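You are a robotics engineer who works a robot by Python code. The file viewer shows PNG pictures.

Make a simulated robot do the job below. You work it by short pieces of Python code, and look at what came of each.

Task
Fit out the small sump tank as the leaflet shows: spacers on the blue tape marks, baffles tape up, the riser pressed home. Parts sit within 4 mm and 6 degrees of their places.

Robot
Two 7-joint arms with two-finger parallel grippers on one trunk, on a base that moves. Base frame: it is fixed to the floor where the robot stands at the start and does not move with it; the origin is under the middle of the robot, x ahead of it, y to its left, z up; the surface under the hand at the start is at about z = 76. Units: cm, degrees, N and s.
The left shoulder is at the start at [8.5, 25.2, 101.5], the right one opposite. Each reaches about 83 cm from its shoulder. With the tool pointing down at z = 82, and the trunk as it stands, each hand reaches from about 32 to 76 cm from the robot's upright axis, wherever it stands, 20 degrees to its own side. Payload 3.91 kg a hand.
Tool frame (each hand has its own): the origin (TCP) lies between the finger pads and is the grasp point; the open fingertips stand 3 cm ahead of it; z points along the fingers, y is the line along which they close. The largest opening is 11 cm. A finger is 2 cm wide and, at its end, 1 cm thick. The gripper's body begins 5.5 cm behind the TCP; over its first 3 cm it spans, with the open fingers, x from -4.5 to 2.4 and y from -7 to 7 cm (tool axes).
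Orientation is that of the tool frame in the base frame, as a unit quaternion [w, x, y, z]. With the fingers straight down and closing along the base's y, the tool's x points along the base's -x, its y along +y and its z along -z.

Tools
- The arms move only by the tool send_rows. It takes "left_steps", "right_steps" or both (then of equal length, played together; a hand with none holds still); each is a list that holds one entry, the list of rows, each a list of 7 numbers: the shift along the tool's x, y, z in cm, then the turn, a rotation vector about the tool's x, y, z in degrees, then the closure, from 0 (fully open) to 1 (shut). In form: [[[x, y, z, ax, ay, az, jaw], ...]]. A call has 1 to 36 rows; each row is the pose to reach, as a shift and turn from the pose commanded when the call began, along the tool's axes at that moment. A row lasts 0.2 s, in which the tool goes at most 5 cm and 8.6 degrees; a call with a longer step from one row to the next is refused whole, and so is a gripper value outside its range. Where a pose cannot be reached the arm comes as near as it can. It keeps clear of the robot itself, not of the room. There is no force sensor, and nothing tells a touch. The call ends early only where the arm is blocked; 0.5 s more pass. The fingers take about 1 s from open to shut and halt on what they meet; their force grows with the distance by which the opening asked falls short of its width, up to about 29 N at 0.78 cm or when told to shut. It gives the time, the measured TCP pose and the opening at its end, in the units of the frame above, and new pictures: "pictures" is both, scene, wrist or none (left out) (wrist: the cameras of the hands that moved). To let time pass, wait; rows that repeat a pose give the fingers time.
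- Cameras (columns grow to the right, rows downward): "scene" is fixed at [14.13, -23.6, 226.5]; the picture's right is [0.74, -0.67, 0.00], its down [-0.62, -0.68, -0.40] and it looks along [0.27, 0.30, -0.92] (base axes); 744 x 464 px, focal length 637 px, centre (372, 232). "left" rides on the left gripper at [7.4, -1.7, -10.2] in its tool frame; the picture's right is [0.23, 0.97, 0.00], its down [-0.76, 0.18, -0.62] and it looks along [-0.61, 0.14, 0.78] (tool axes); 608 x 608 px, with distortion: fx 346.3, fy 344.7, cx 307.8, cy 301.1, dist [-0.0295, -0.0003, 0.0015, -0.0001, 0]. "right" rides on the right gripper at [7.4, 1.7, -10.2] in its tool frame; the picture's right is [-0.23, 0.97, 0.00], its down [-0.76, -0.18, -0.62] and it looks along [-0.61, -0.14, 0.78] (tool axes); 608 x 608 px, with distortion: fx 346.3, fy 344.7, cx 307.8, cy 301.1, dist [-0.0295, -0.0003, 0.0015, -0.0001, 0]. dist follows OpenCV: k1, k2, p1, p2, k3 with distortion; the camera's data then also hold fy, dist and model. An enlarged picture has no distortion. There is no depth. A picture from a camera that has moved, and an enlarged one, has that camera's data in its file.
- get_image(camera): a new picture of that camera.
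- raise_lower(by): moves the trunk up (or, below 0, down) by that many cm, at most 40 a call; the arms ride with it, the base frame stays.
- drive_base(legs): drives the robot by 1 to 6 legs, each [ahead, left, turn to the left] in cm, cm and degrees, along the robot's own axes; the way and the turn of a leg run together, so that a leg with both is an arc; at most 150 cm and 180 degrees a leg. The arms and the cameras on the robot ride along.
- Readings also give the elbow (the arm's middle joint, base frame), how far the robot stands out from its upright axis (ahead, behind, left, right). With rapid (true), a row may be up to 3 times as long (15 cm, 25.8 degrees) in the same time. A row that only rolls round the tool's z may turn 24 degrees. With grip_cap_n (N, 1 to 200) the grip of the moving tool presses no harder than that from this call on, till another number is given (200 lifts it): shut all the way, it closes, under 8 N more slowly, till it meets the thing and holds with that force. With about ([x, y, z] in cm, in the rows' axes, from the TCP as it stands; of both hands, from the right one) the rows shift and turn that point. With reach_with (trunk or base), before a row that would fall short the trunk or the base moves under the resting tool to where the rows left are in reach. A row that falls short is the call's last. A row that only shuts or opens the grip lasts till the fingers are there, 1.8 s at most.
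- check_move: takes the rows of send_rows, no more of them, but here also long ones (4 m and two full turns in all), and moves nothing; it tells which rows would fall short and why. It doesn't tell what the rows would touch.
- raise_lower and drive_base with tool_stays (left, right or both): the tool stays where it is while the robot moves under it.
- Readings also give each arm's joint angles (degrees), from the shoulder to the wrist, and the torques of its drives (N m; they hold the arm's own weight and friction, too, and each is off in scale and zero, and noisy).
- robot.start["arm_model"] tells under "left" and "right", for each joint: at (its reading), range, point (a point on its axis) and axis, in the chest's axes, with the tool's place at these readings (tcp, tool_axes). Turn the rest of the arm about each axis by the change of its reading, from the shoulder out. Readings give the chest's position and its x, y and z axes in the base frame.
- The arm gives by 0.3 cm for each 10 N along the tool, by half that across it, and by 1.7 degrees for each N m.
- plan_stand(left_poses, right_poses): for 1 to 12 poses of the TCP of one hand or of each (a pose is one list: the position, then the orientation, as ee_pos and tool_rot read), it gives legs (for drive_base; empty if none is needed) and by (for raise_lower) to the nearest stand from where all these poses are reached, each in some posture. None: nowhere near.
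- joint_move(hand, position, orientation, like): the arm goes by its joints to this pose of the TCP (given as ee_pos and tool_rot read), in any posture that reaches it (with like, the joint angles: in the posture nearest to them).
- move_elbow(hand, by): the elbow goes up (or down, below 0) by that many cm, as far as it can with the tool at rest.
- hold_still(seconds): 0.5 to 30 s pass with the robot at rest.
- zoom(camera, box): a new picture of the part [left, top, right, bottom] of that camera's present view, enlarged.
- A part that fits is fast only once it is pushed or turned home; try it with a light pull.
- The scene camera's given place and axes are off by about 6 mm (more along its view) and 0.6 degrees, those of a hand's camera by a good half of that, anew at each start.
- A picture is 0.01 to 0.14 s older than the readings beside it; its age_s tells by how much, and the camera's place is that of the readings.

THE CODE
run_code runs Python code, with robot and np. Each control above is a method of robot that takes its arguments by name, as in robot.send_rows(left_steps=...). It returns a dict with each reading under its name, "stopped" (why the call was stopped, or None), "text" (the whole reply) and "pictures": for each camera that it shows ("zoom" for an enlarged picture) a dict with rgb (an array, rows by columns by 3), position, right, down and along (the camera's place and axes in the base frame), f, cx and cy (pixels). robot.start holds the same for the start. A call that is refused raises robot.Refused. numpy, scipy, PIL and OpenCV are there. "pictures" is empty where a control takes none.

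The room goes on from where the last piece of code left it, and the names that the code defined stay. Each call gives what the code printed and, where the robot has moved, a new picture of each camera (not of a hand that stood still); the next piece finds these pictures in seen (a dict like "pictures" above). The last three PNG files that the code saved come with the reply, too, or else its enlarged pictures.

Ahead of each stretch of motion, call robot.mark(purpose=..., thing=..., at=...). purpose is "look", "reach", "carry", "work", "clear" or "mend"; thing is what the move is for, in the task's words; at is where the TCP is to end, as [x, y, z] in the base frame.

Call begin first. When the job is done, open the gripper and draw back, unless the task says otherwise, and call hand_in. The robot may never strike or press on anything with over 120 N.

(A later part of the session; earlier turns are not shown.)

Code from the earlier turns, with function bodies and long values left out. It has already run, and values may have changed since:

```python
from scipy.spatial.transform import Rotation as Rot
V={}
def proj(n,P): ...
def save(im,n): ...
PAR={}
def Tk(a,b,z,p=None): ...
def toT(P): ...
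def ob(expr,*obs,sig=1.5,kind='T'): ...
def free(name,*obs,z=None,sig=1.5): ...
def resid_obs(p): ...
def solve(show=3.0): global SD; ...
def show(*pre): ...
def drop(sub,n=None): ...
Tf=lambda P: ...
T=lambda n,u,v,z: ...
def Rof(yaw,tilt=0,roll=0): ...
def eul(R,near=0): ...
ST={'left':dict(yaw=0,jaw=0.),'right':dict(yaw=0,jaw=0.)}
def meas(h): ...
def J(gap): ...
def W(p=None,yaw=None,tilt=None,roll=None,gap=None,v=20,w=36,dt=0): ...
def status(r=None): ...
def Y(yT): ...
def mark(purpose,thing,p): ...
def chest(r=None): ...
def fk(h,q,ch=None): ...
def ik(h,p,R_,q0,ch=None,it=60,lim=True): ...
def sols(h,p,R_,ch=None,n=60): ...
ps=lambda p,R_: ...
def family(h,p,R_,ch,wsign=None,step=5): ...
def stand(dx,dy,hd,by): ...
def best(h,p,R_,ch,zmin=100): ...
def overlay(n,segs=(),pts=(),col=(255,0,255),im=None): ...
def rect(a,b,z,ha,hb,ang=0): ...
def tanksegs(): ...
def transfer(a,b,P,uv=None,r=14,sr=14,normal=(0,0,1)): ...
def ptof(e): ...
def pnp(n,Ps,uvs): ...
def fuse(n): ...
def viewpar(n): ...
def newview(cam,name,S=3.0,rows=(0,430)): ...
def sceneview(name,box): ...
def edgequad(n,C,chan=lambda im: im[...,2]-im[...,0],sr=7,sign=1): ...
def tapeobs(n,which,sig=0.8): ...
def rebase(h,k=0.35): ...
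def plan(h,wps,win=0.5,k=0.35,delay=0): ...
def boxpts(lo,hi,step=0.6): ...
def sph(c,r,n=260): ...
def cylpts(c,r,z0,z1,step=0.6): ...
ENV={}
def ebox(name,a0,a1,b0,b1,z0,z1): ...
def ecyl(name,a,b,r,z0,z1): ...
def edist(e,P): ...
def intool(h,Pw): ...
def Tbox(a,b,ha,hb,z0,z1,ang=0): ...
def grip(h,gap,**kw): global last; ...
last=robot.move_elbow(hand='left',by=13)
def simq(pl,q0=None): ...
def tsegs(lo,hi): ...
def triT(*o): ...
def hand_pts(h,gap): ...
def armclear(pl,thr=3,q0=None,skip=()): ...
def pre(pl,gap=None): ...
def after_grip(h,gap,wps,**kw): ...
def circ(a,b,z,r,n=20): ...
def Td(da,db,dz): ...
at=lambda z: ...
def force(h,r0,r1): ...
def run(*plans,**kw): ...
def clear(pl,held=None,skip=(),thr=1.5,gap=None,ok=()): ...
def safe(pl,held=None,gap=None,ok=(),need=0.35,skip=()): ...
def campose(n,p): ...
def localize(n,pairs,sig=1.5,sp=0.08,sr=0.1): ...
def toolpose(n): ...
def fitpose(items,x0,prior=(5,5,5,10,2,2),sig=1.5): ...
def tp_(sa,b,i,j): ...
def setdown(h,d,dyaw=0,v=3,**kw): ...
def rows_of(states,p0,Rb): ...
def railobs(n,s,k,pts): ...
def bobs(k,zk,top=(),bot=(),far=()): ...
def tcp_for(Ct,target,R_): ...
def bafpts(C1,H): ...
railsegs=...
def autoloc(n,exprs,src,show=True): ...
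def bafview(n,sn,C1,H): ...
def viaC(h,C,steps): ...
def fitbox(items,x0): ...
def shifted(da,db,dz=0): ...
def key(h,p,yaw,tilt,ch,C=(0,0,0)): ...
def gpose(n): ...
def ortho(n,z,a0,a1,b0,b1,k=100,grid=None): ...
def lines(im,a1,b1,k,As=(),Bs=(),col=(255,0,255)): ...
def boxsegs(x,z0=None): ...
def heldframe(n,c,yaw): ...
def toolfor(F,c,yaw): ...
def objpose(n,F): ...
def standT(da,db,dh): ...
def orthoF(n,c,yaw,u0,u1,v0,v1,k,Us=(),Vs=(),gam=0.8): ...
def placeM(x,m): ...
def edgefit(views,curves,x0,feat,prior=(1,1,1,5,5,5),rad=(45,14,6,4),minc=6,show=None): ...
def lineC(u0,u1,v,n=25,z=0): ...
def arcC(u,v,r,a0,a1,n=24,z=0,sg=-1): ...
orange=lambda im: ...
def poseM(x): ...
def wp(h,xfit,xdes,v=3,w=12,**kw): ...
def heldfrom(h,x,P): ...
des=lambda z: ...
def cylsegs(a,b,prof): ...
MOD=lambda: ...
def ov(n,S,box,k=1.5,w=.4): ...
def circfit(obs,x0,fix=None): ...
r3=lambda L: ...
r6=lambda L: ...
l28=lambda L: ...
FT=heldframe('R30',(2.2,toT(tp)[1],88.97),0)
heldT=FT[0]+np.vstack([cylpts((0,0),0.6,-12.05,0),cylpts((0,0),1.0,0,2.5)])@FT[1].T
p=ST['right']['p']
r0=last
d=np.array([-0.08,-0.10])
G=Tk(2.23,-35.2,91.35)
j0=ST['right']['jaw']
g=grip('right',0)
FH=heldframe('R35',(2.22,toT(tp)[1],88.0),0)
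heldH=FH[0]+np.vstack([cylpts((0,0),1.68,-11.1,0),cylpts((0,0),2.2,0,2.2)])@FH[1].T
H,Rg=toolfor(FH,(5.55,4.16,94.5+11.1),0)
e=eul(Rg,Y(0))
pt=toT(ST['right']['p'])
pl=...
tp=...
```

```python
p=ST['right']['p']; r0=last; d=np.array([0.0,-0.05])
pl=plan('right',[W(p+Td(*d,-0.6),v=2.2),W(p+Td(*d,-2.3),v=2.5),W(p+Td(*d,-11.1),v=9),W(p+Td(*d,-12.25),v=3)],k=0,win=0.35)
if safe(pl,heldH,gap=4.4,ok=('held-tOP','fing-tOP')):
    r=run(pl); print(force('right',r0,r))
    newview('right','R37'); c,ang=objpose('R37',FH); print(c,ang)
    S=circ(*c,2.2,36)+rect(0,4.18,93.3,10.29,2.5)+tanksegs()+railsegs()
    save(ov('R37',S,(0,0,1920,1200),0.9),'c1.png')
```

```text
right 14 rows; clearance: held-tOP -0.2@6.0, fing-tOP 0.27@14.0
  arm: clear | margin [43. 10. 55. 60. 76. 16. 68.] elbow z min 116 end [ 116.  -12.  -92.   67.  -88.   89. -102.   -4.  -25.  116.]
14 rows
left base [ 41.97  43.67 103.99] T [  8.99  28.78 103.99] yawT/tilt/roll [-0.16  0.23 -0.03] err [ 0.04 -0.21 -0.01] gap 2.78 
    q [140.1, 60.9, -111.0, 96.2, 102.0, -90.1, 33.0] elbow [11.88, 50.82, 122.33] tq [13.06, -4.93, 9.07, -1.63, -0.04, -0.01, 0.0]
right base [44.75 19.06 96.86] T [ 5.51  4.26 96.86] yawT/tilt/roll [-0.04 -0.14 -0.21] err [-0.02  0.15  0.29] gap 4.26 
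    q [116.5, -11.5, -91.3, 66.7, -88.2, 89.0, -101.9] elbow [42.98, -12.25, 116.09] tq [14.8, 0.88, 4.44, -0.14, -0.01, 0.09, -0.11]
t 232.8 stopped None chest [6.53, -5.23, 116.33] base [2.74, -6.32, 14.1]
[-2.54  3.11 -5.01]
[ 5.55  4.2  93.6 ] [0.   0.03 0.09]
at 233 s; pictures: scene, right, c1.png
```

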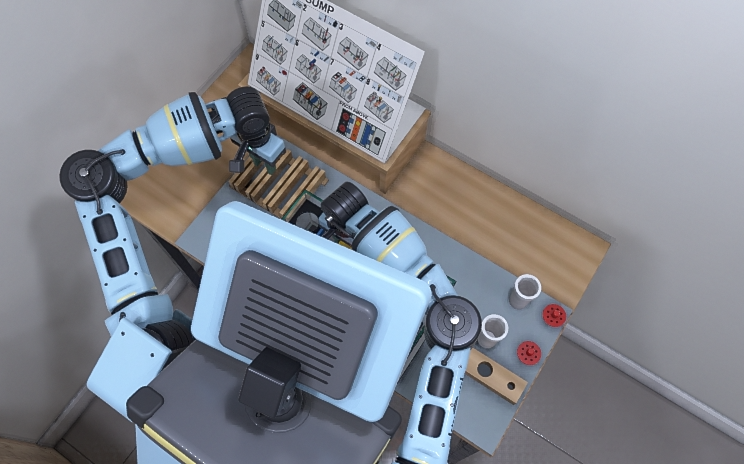

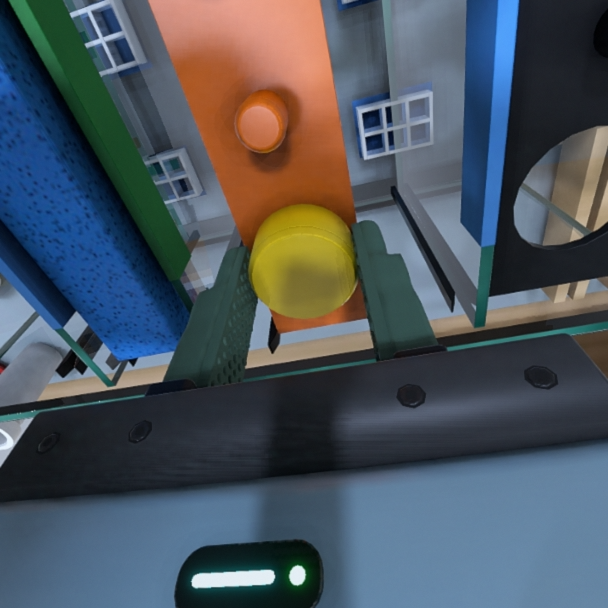

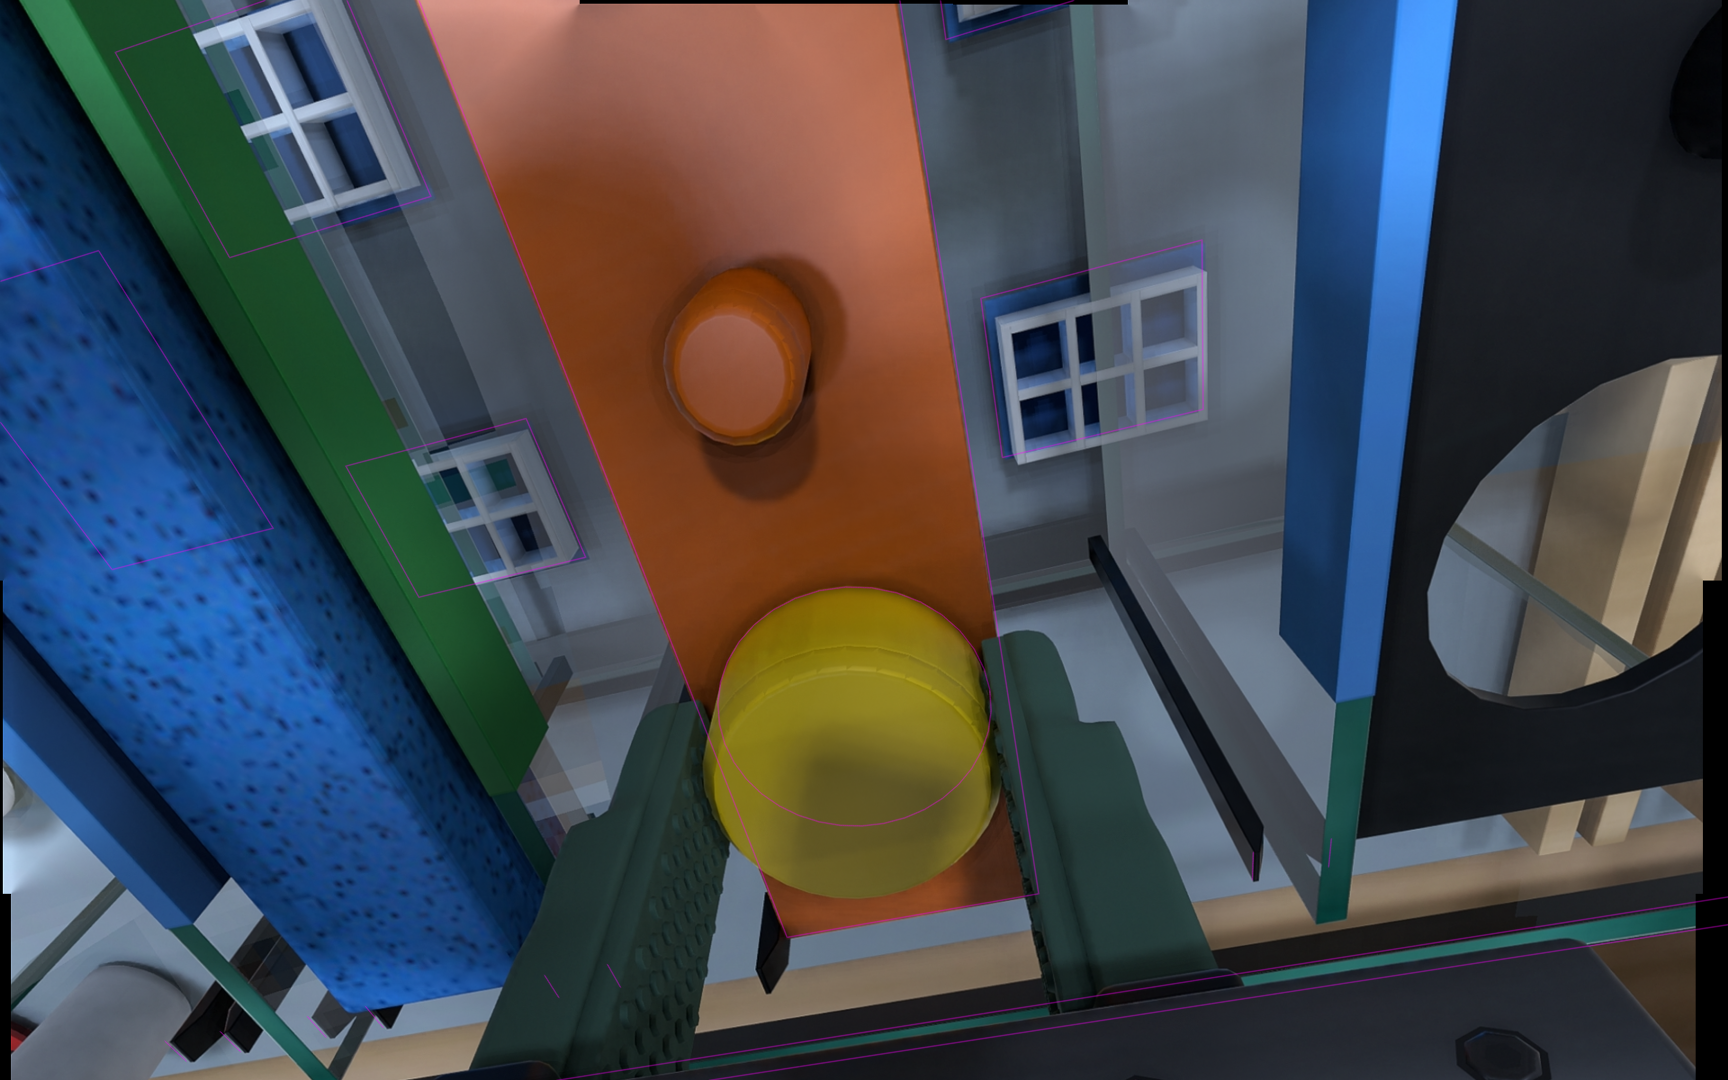

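```python
z=robot.zoom(camera='scene',box=[0,340,200,464])['pictures']['zoom']; save(z['rgb'],'c1.png')
for zz in (0,45,75,100,120): print(zz,T('SF',65,463,zz),T('SF',48,447,zz),T('SF',0,438,zz))
print(last['stands out'])
```

```text
0 [-82.11  63.43   0.  ] [-81.58  71.84   0.  ] [-88.5   87.54   0.  ]
45 [-72.83  44.92  45.  ] [-72.41  51.66  45.  ] [-77.96  64.23  45.  ]
75 [-66.65  32.58  75.  ] [-66.29  38.2   75.  ] [-70.92  48.7   75.  ]
100 [-61.5   22.29 100.  ] [-61.2   26.98 100.  ] [-65.06  35.75 100.  ]
120 [-57.37  14.06 120.  ] [-57.12  18.01 120.  ] [-60.38  25.39 120.  ]
[55.7, 28.4, 60.2, 31.7]
at 233 s; pictures: c1.png
```

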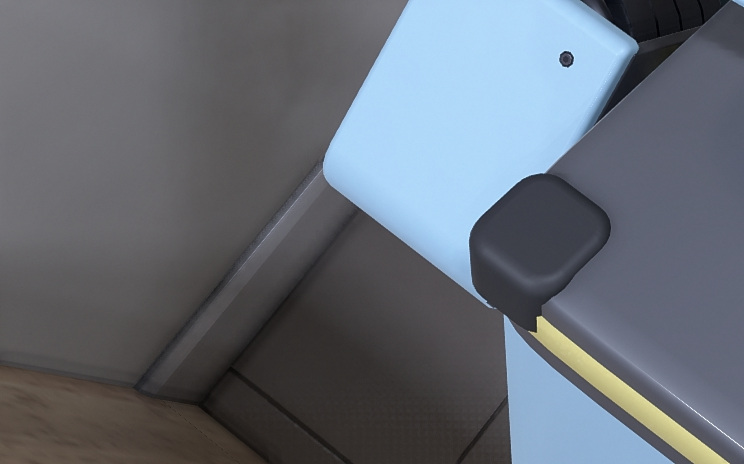

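```python
ecyl('tHE',5.58,4.18,2.22,93.3,95.8)
G=Tk(9.28,-32.17,90.52); pt=toT(ST['right']['p']); j0=ST['right']['jaw']; ST['right']['jaw']=J(5.6)
pl=plan('right',[W(Tk(pt[0],pt[1],101.6),v=12),W(Tk(6.5,-4,104),Y(-18),0,0,v=20,w=40),W(Tk(9.1,-29.5,102.5),Y(-80),gap=7.7,v=22,w=40),W(Tk(9.28,-32.17,97),Y(-90),v=15,w=40),W(G,v=11)],k=0,win=0.55); ST['right']['jaw']=j0
if safe(pl,ok=('fing-tOP',)):
    mark('clear','heater',Tk(pt[0],pt[1],101.6)); grip('right',5.6)
    newview('right','R38')
    mark('reach','white sock',G); r=run(pl)
    newview('right','R39'); tp,R_=toolpose('R39'); print('TCP',toT(tp))
    S=cylsegs(9.28,-32.17,[(88.3,2.95),(88.3,2.3),(87.05,2.95),(76.95,2.2)])+tanksegs()
    save(ov('R39',S,(300,100,1500,1200),1.3),'c1.png')
    save(np.hstack([V[n]['rgb'][500:1100,700:1250] for n in ('R37','R38')]),'c2.png')
```

```text
right 20 rows; clearance: fing-tOP 0.36@0.0, fing-tHE 0.51@0.0, fing-sock1 0.88@20.0
  arm: clear | margin [48. 11. 51. 43. 70. 20. 70.] elbow z min 114 end [112.  44. -96. 100. -94.  83. -33. -10. -56. 114.]
right gap 5.58 stopped None
20 rows
left base [ 42.01  43.69 103.98] T [  9.03  28.79 103.98] yawT/tilt/roll [-0.16  0.23 -0.03] err [ 0.08 -0.19 -0.02] gap 2.78 
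    q [140.3, 60.9, -110.9, 96.2, 102.0, -90.2, 33.0] elbow [11.88, 50.82, 122.33] tq [13.05, -5.34, 9.24, -1.8, 0.03, 0.02, -0.01]
right base [ 57.58 -15.31  90.49] T [  9.31 -32.23  90.49] yawT/tilt/roll [-89.82  -0.09  -0.07] err [ 0.04 -0.05 -0.03] gap 7.73 
    q [111.6, 44.1, -95.2, 100.4, -94.0, 83.0, -33.7] elbow [44.9, -43.0, 113.41] tq [15.89, 1.13, 7.1, 0.3, -0.03, -0.09, -0.08]
t 237.7 stopped None chest [6.6, -5.27, 116.19] base [2.74, -6.31, 14.1]
TCP [  9.35 -32.26  90.51]
at 238 s; pictures: scene, right, c1.png, c2.png
```

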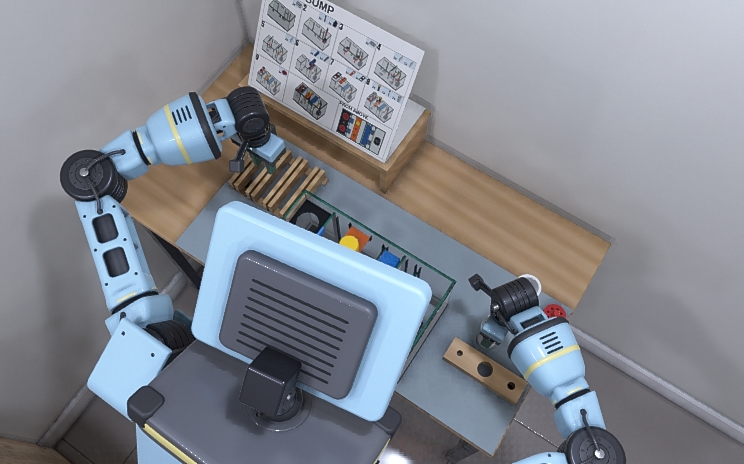

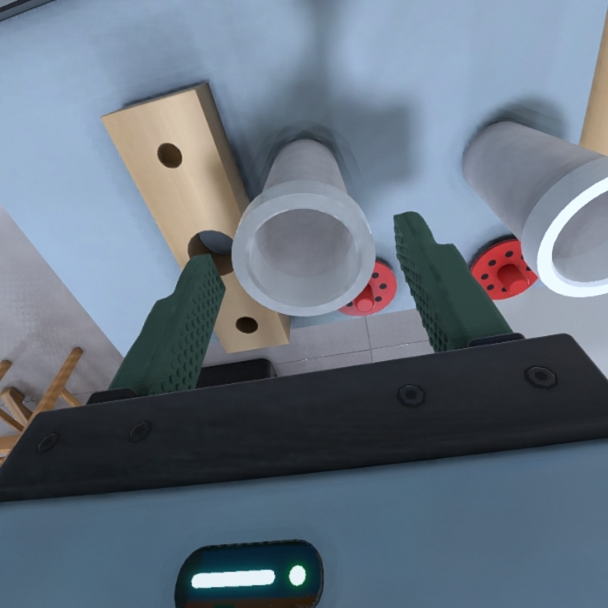

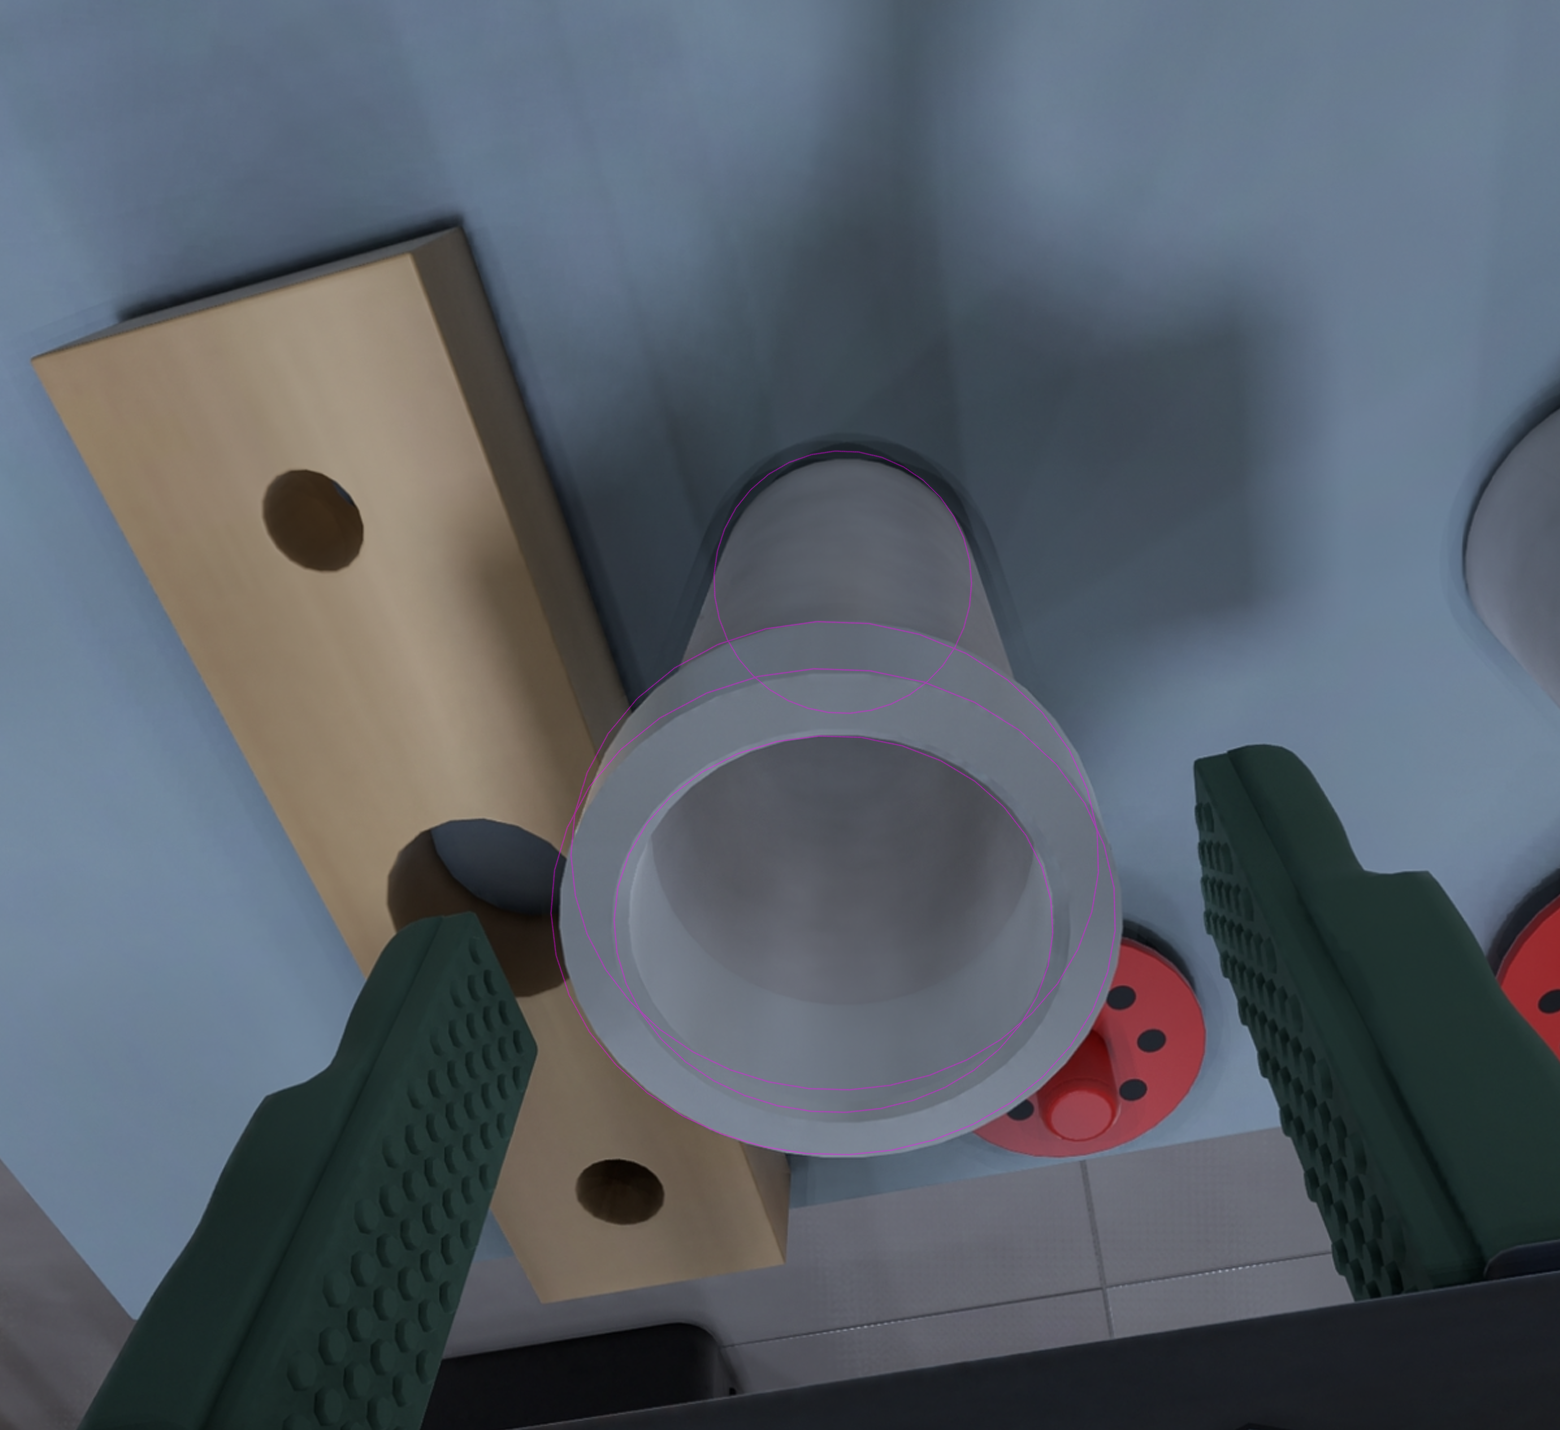

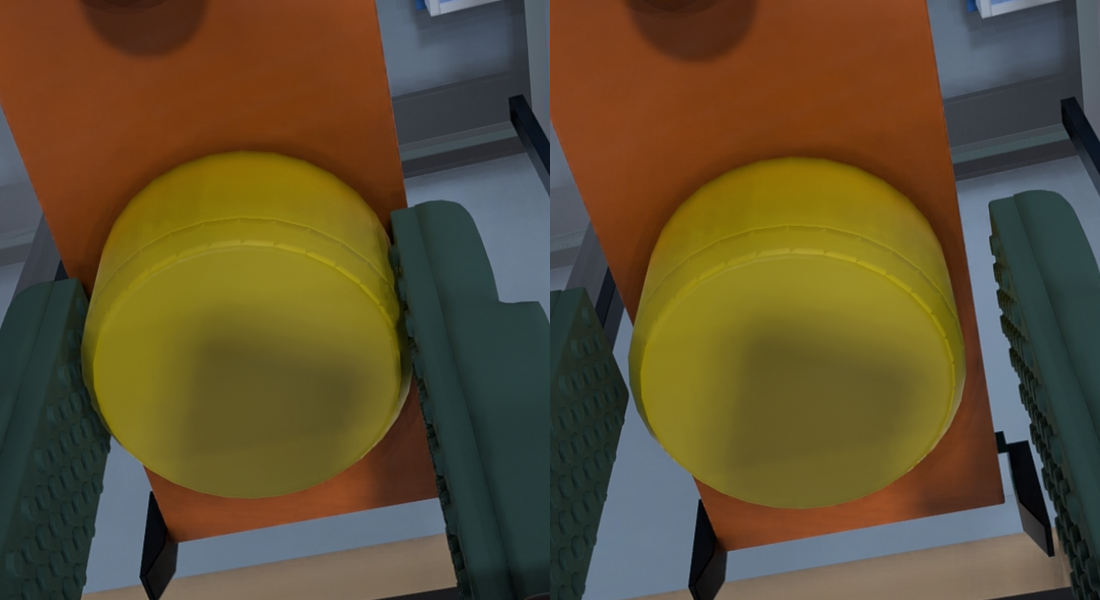

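```python
g=grip('right',0)
newview('right','R40'); tp,R_=toolpose('R40'); print('TCP',toT(tp))
FS=heldframe('R40',(toT(tp)[0],-32.17,87.05),0); print(FS)
sockpts=np.vstack([cylpts((0,0),2.3,-10.15,-5),cylpts((0,0),2.45,-5,0),cylpts((0,0),2.95,0,1.25)])
heldK=FS[0]+sockpts@FS[1].T
ENV.pop('sock1',None); pt=toT(ST['right']['p'])
pl=plan('right',[W(Tk(pt[0],pt[1],94),v=9),W(Tk(pt[0]-0.5,pt[1]+2,112.3),v=18)],k=0,win=0.5)
print(robot.plan_stand(right_poses=[ps(Tk(5.55,15.69,112),Rof(Y(-90))),ps(Tk(-5.67,15.69,96.8),Rof(Y(-90))),ps(Tk(23.1,-42.72,81.4),Rof(Y(-90))),ps(Tk(21.66,-33.8,90.5),Rof(Y(-90)))])['text'])
if safe(pl,heldK,gap=5.9,ok=('held-table',)) and 5.5<g<6.1:
    mark('carry','white sock',Tk(5.55,15.69,96.8)); r=run(pl)
    newview('right','R41')
    save(np.hstack([V[n]['rgb'][400:1100,650:1250] for n in ('R40','R41')]),'c2.png')
```

```text
right gap 5.63 stopped None
TCP [  9.35 -32.25  90.52]
(array([ 0.09, -0.01,  3.47]), array([[-0.,  1., -0.],
       [ 1.,  0.,  0.],
       [ 0., -0., -1.]]))
legs: [[7.5, 7.5, 0.0], [0.0, 0.0, 15.0]]
by: 0.0
right 10 rows; clearance: held-table 0.09@0.0
  arm: clear | margin [ 39.  62.  52.  42.  70.  11. 139.] elbow z min 114 end [131.  39. -85.  95. -76. 104. -32.  -9. -54. 123.]
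10 rows
left base [ 42.    43.68 103.98] T [  9.02  28.78 103.98] yawT/tilt/roll [-0.16  0.23 -0.03] err [ 0.07 -0.2  -0.02] gap 2.78 
    q [140.2, 60.9, -111.0, 96.2, 102.0, -90.1, 33.0] elbow [11.88, 50.82, 122.33] tq [13.71, -4.61, 9.16, -1.81, 0.0, 0.0, -0.04]
right base [ 56.64 -13.4  112.28] T [  8.88 -30.14 112.28] yawT/tilt/roll [-89.73  -0.09  -0.07] err [ 0.09  0.05 -0.02] gap 5.63 
    q [130.9, 39.2, -84.5, 95.1, -76.2, 104.1, -32.2] elbow [45.0, -40.87, 123.08] tq [16.29, -0.45, 6.0, -1.46, -0.04, 0.05, -0.01]
t 241.3 stopped None chest [6.59, -5.27, 116.22] base [2.74, -6.31, 14.1]
at 241 s; pictures: scene, right, c2.png
```

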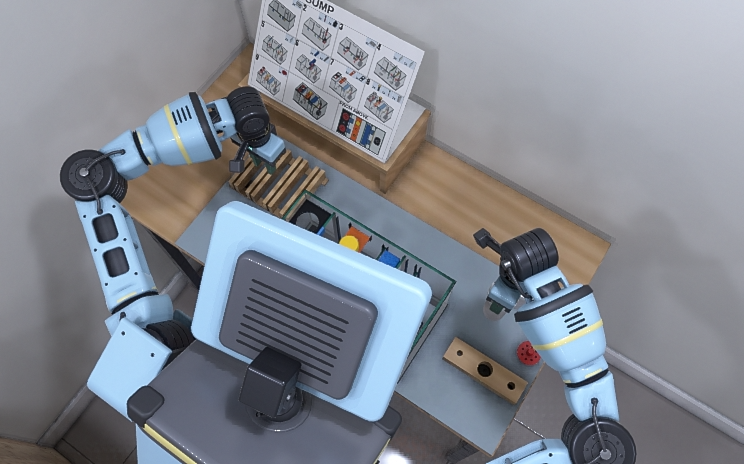

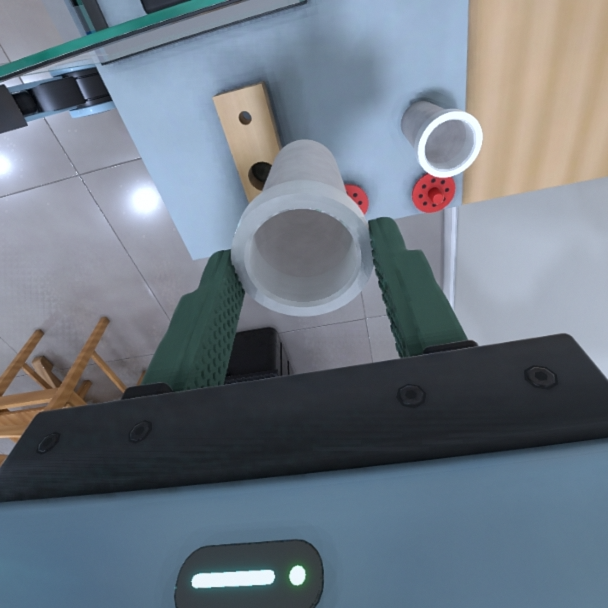

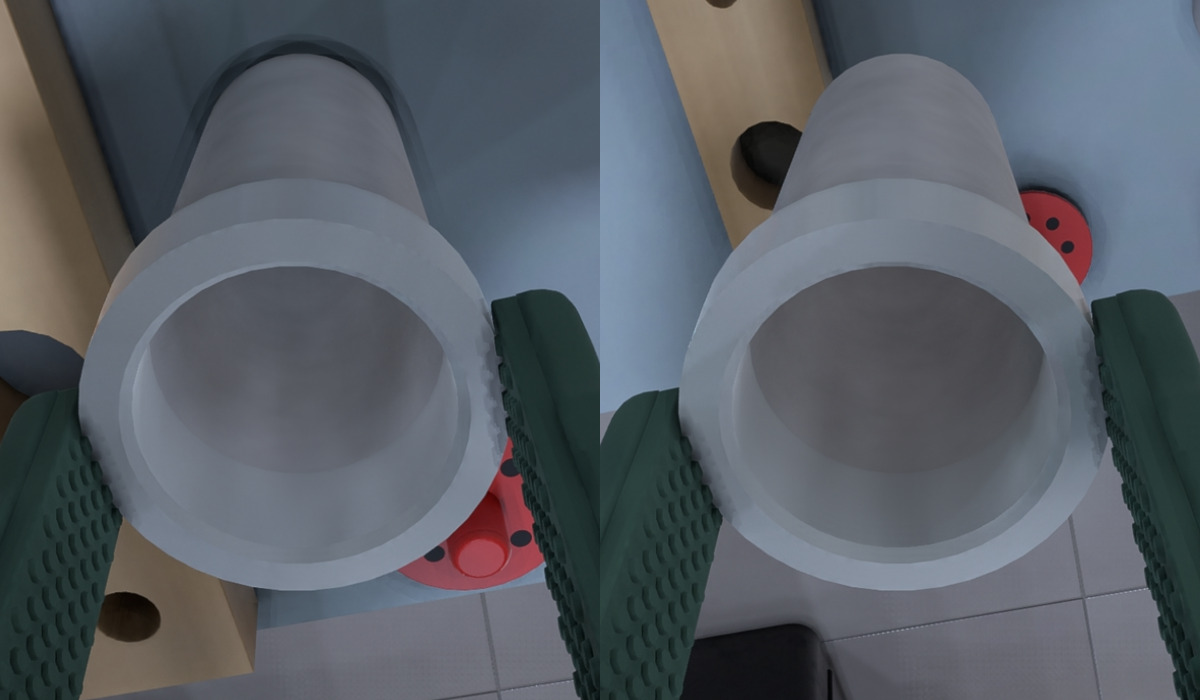

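```python
bx=np.array([*last['robot x, y, heading'][:2],0]); cpN,cRN=chest()
K=[('sock2 pick','right',(21.66,-33.8,90.5),-90,0,(0,0,0)),('sock2 up','right',(19,-29,112),-90,0,(0,0,0)),('sock over','right',(5.6,15.7,111.5),-90,0,(0,0,0)),('sock over n','right',(-5.7,15.7,111.5),-90,0,(0,0,0)),('lid1 pick','right',(11.7,-42,81.3),-90,0,(0,0,0)),('lid1 up','right',(11,-38,104),-90,0,(0,0,0)),('lid2 pick','right',(23.1,-42.7,81.3),-90,0,(0,0,0)),('lid put','right',(5.6,15.7,98),-90,0,(0,0,0))]
for st in [(0,9,12),(3,8,12),(2,6,12)]:
    print('stand',st)
    for nm,h,p,y,t,C in K: print('  %-16s'%nm,key(h,p,y,t,standT(*st),C))
```

```text
stand (0, 9, 12)
  sock2 pick       q [ 126   57 -117   78  -80   74  -60] elbow [ -5. -46. 118.] m 30  elbowz 99..128
  sock2 up         q [ 149   54 -115   82  -71   96  -53] elbow [ -7. -45. 127.] m 19  elbowz 118..139
  sock over        q [137  -1 -95  70 -67  93  -8] elbow [ -1. -14. 128.] m 22  elbowz 118..138
  sock over n      q [142   0 -92  90 -64  88  12] elbow [ -2. -15. 130.] m 23  elbowz 118..140
  lid1 pick        q [ 115   76 -117   93  -92   64  -60] elbow [-14. -53. 114.] m 30  elbowz 90..125
  lid1 up          q [ 146   78 -112  103  -82   96  -54] elbow [-15. -54. 119.] m 19  elbowz 111..141
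  lid2 pick        q [ 111   56 -114   58  -77   65  -78] elbow [ -5. -46. 112.] m 33  elbowz 96..118
  lid put          q [ 124    0 -100   77  -79   83   -3] elbow [  1. -15. 120.] m 23  elbowz 106..133
stand (3, 8, 12)
  sock2 pick       q [ 124   62 -113   87  -85   75  -54] elbow [ -4. -49. 117.] m 34  elbowz 98..129
  sock2 up         q [ 151   57 -114   90  -71   97  -48] elbow [ -5. -47. 126.] m 18  elbowz 118..141
  sock over        q [138  -2 -94  74 -66  92  -3] elbow [  1. -15. 128.] m 21  elbowz 118..139
  sock over n      q [143  -3 -91  92 -62  87  16] elbow [  0. -15. 131.] m 20  elbowz 118..141
  lid1 pick        q [ 110   80 -110  101  -96   65  -56] elbow [-13. -55. 114.] m 37  elbowz 90..126
  lid1 up          q [ 147   81 -111  110  -82   98  -49] elbow [-14. -56. 119.] m 17  elbowz 111..141
  lid2 pick        q [ 113   61 -116   70  -81   64  -71] elbow [ -4. -49. 113.] m 31  elbowz 93..121
  lid put          q [125  -1 -99  81 -79  82   2] elbow [  4. -15. 121.] m 22  elbowz 106..134
stand (2, 6, 12)
  sock2 pick       q [ 124   58 -113   85  -84   75  -53] elbow [ -4. -49. 117.] m 34  elbowz 98..129
  sock2 up         q [ 151   53 -115   88  -70   95  -47] elbow [ -5. -48. 127.] m 19  elbowz 118..140
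  sock over        q [134  -6 -89  66 -72  97  -5] elbow [  0. -14. 126.] m 17  elbowz 119..138
  sock over n      q [142  -6 -91  86 -63  88  13] elbow [ -1. -15. 130.] m 17  elbowz 118..140
  lid1 pick        q [ 116   76 -117  100  -95   64  -53] elbow [-12. -56. 114.] m 30  elbowz 90..126
  lid1 up          q [ 147   78 -113  110  -81   96  -47] elbow [-13. -57. 120.] m 19  elbowz 111..141
  lid2 pick        q [ 112   59 -115   69  -81   64  -70] elbow [ -4. -50. 113.] m 32  elbowz 93..120
  lid put          q [ 124   -5 -100   73  -78   83   -1] elbow [  2. -15. 120.] m 18  elbowz 106..132
at 241 s; pictures: none, as the robot has not moved
```

```python
b0=np.array(last['robot x, y, heading']); m0={h:meas(h) for h in ST}
mark('carry','white sock',Tk(5.55,15.69,96.8))
last=robot.drive_base(legs=[[2,8,12]])
b1=np.array(last['robot x, y, heading']); print(b0,b1,last['stopped'])
Rz=Rot.from_euler('z',b1[2]-b0[2],degrees=True).as_matrix()
for h in ST:
    ST[h]['p']=np.r_[b1[:2],0]+Rz@(ST[h]['p']-np.r_[b0[:2],0]); ST[h]['R']=Rz@ST[h]['R']; ST[h]['yaw']+=b1[2]-b0[2]
status(); print(last['text'][-600:])
```

```text
[ 2.74 -6.31 14.1 ] [ 1.81  1.74 26.1 ] None
left base [ 30.02  58.78 103.93] T [  1.21  46.41 103.93] yawT/tilt/roll [11.61  0.25  0.06] err [ 0.31 -0.21 -0.07] gap 2.78 
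    q [140.2, 60.9, -111.0, 96.2, 102.0, -90.1, 33.0] elbow [-0.52, 59.6, 122.33] tq [13.52, -4.88, 9.26, -1.7, -0.06, -0.01, -0.02]
right base [ 56.12   5.78 112.43] T [ 13.18 -11.45 112.43] yawT/tilt/roll [-78.12  -0.1   -0.06] err [ 0.19 -0.16  0.13] gap 5.63 
    q [130.9, 39.2, -84.5, 95.1, -76.2, 104.1, -32.2] elbow [50.22, -23.48, 123.13] tq [16.81, 0.09, 6.19, -1.15, 0.06, -0.05, -0.07]
t 243.2 stopped None chest [5.48, 3.59, 116.18] base [1.81, 1.74, 26.1]
3.52, -4.88, 9.26, -1.7, -0.06, -0.01, -0.02]
left_elbow: [-0.52, 59.6, 122.33]
right_ee_pos: [56.12, 5.78, 112.43]
right_tool_rot: [0.001, 0.527, 0.85, 0.0]
right_finger_gap: 5.63
right_joint angles: [130.9, 39.2, -84.5, 95.1, -76.2, 104.1, -32.2]
right_joint torques: [16.81, 0.09, 6.19, -1.15, 0.06, -0.05, -0.07]
right_elbow: [50.22, -23.48, 123.13]
trunk travel left (down, up): [-41.6, 9.8]
robot x, y, heading: [1.81, 1.74, 26.1]
stands out: [56.2, 28.4, 60.2, 51.0]
chest position: [5.48, 3.59, 116.18]
chest axes: [[0.8129, 0.3984, -0.4248], [-0.44, 0.898, 0.0004], [0.3816, 0.1866, 0.9053]]
at 243 s; pictures: scene, right, left
```

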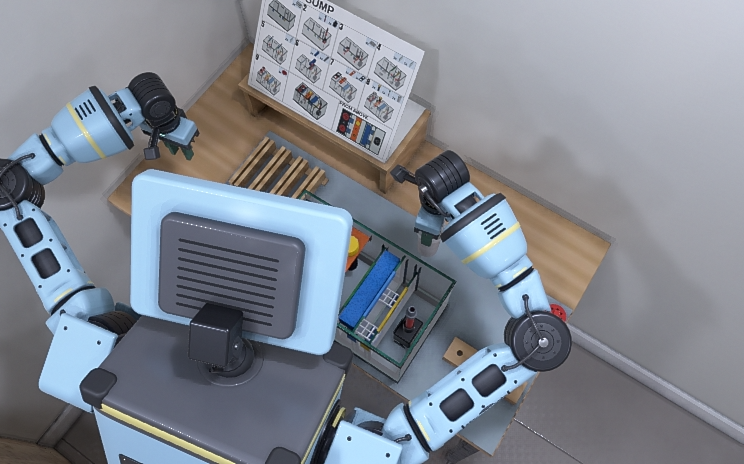

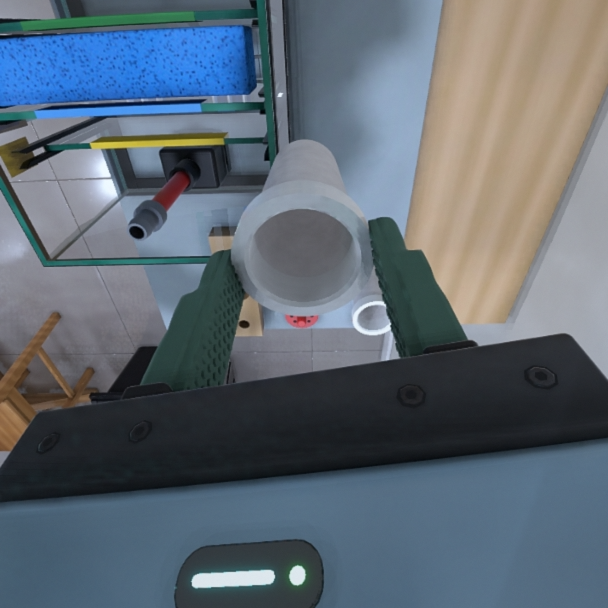

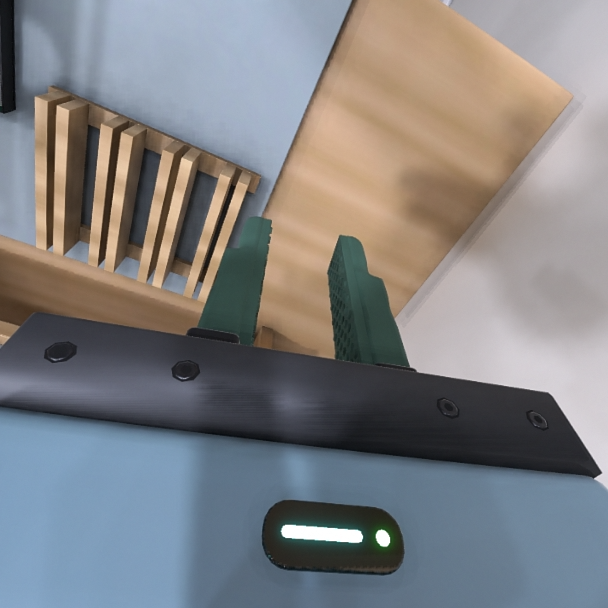

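```python
rebase('right',0.75); rebase('left',0.75)
newview('right','R42')
S=tanksegs()+railsegs()+rect(0,-5.175,94.1,9.25,1.97)
save(ov('R42',S,(0,0,1100,950),1.4),'c1.png')
sceneview('S27',(325,215,465,390))
save(ov('S27',S+circ(0,-15.7,97.9,0.8),(0,0,840,1050),1.6),'c2.png')
```

```text
6.00015688735488 325.0012289188129 214.9837782716695
at 243 s; pictures: c1.png, c2.png
```

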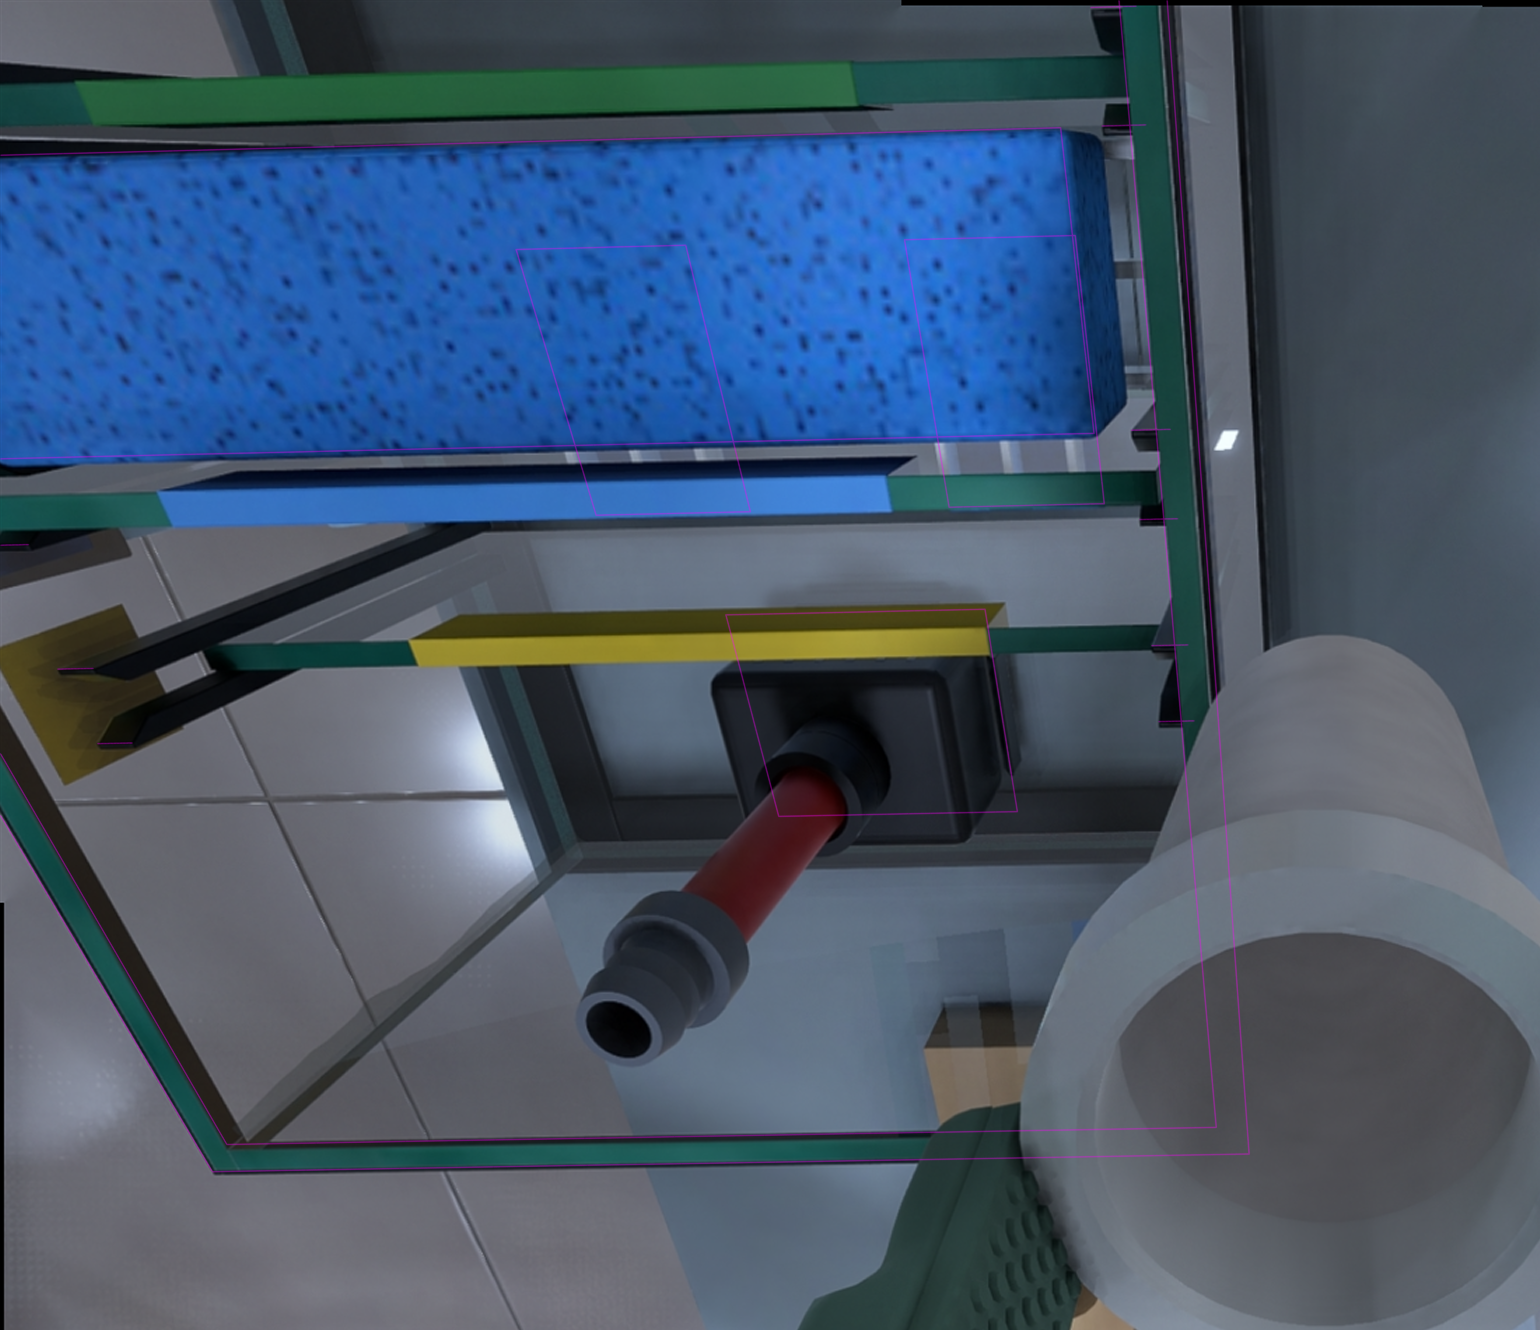

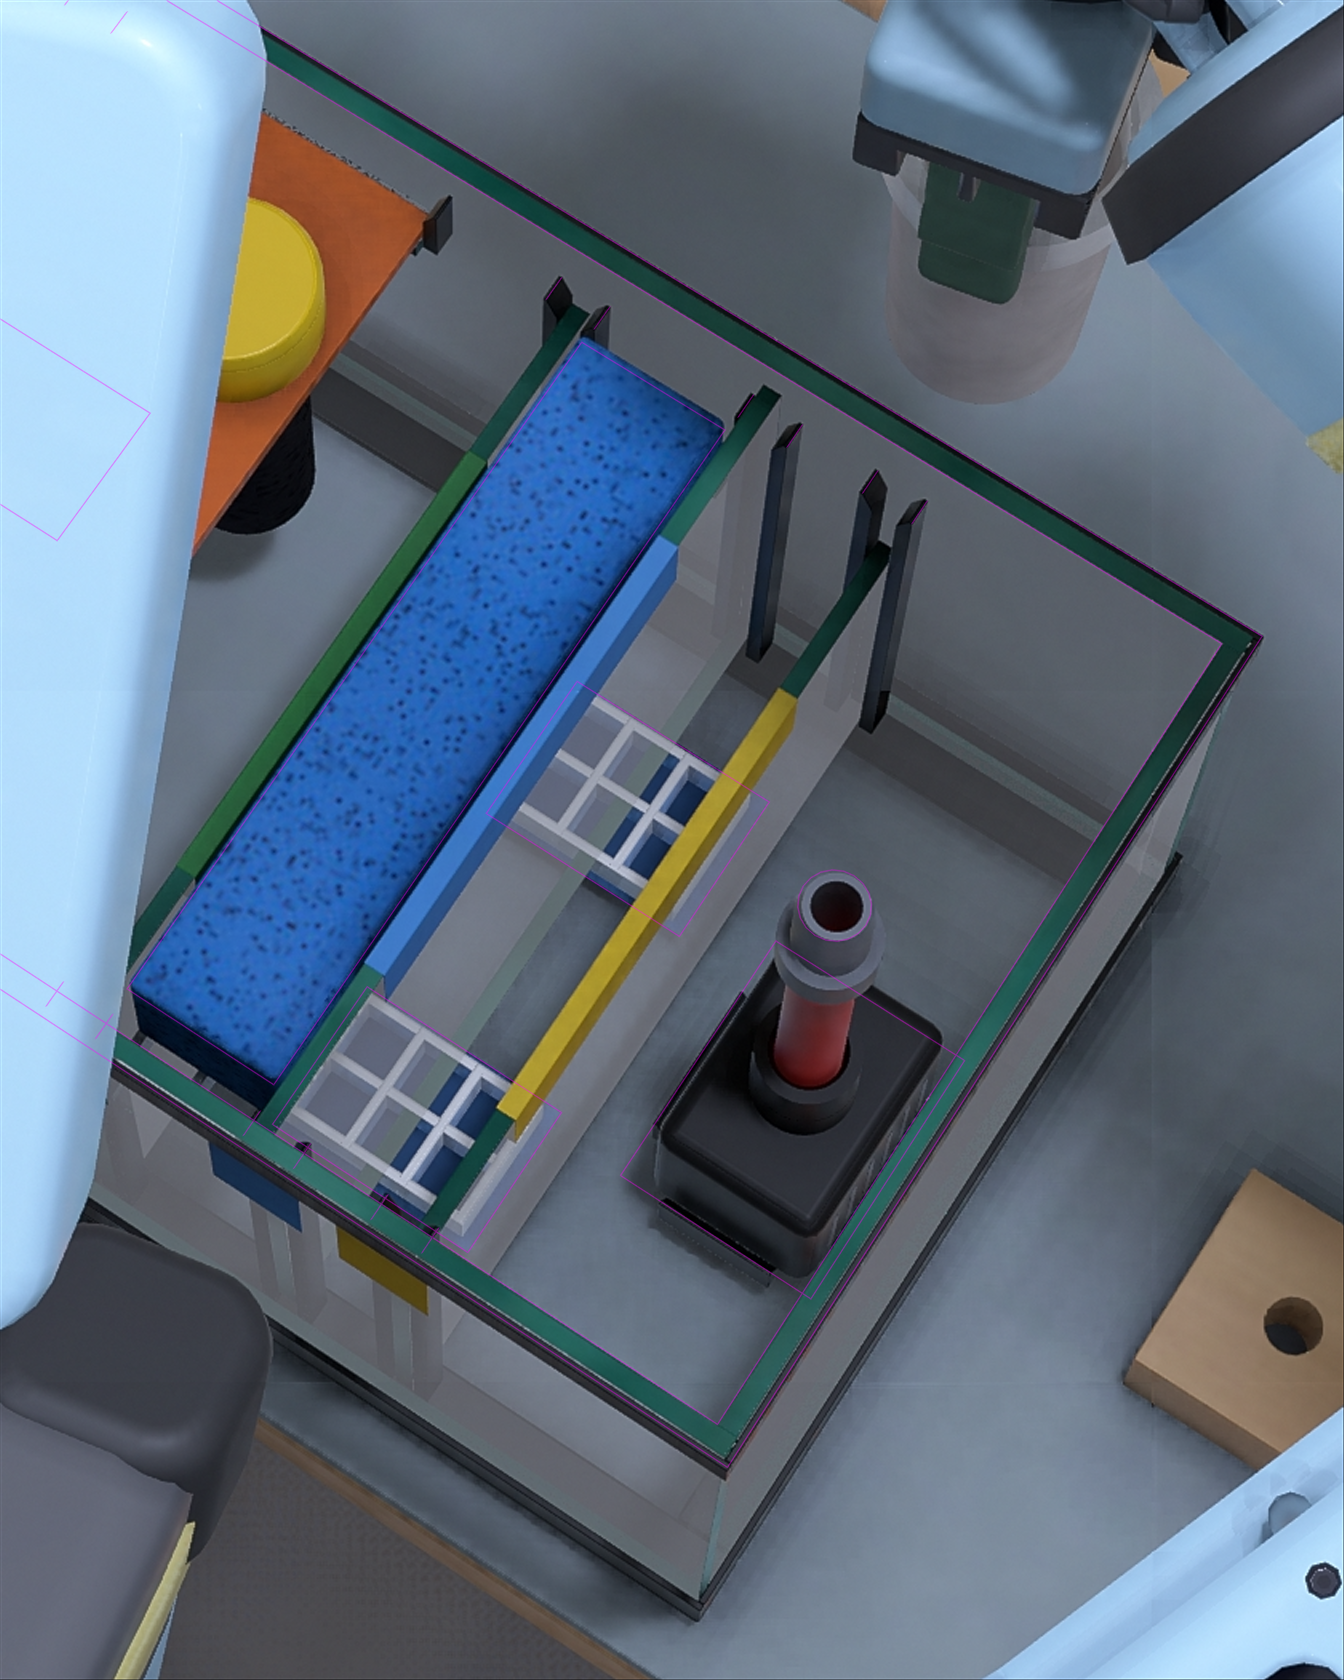

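```python
def sockview(n,hole):
    c,ang=objpose(n,FS); tp,R_=toolpose(n); ax=lambda z: toT(tp+R_@(FS[0]+FS[1]@[0,0,z])); print('rim',c,ang,'bottom',ax(-10.1))
    S=sum([circ(*ax(z),r_,36) for z,r_ in ((1.25,2.93),(0,2.93),(-10.1,2.2))],[])+circ(*hole,93.33,2.6,36)+rect(-0.06,15.69,93.33,10.3,3.635)+tanksegs()+railsegs()
    save(ov(n,S,(0,0,1920,1200),0.9),'c1.png')
    u=proj(n,Tk(*hole,93.33)); save(ov(n,S,(u[0]-230,u[1]-190,u[0]+230,u[1]+230),3),'c2.png')
hole=(5.55,15.69)
H,Rg=toolfor(FS,(*hole,94.3+10.15),0); e=eul(Rg,Y(-90)); print(toT(H),np.array(e)-[PAR['th'],0,0])
pl=plan('right',[W(H+Td(0.2,-0.6,4.0),*e,v=19),W(H,v=7)],k=0,win=0.6)
if safe(pl,heldK,gap=5.9):
    mark('carry','white sock',H-[0,0,11.1]); r=run(pl)
    newview('right','R43'); sockview('R43',hole)
```

```text
[  5.55  15.61 107.92] [-89.81  -0.12  -0.1 ]
right 13 rows; clearance: held-tBP 0.97@13.0, held-wallL 1.45@13.0
  arm: clear | margin [ 38.  21.  59.  49.  87.  11. 141.] elbow z min 123 end [129.  -2. -88.  73. -77.  95.  -3.   1. -15. 123.]
13 rows
left base [ 30.    58.82 103.91] T [  1.2   46.45 103.91] yawT/tilt/roll [11.61  0.25  0.06] err [ 0.06 -0.01 -0.04] gap 2.78 
    q [140.4, 61.0, -110.9, 96.2, 102.1, -90.3, 33.0] elbow [-0.69, 59.91, 122.26] tq [13.29, -4.35, 9.22, -1.49, 0.0, 0.0, -0.03]
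right base [ 41.84  30.06 107.95] T [  5.45  15.64 107.95] yawT/tilt/roll [-89.57  -0.11  -0.23] err [-0.11  0.01  0.03] gap 5.63 
    q [129.0, -1.7, -87.8, 73.3, -77.4, 95.7, -2.9] elbow [45.4, -0.44, 123.18] tq [17.26, 2.85, 5.94, -1.2, 0.04, 0.01, -0.1]
t 246.1 stopped None chest [5.51, 3.67, 116.09] base [1.81, 1.76, 26.1]
rim [  5.47  15.73 104.45] [0.24 0.12 0.  ] bottom [ 5.49 15.73 94.35]
at 246 s; pictures: scene, right, c1.png, c2.png
```

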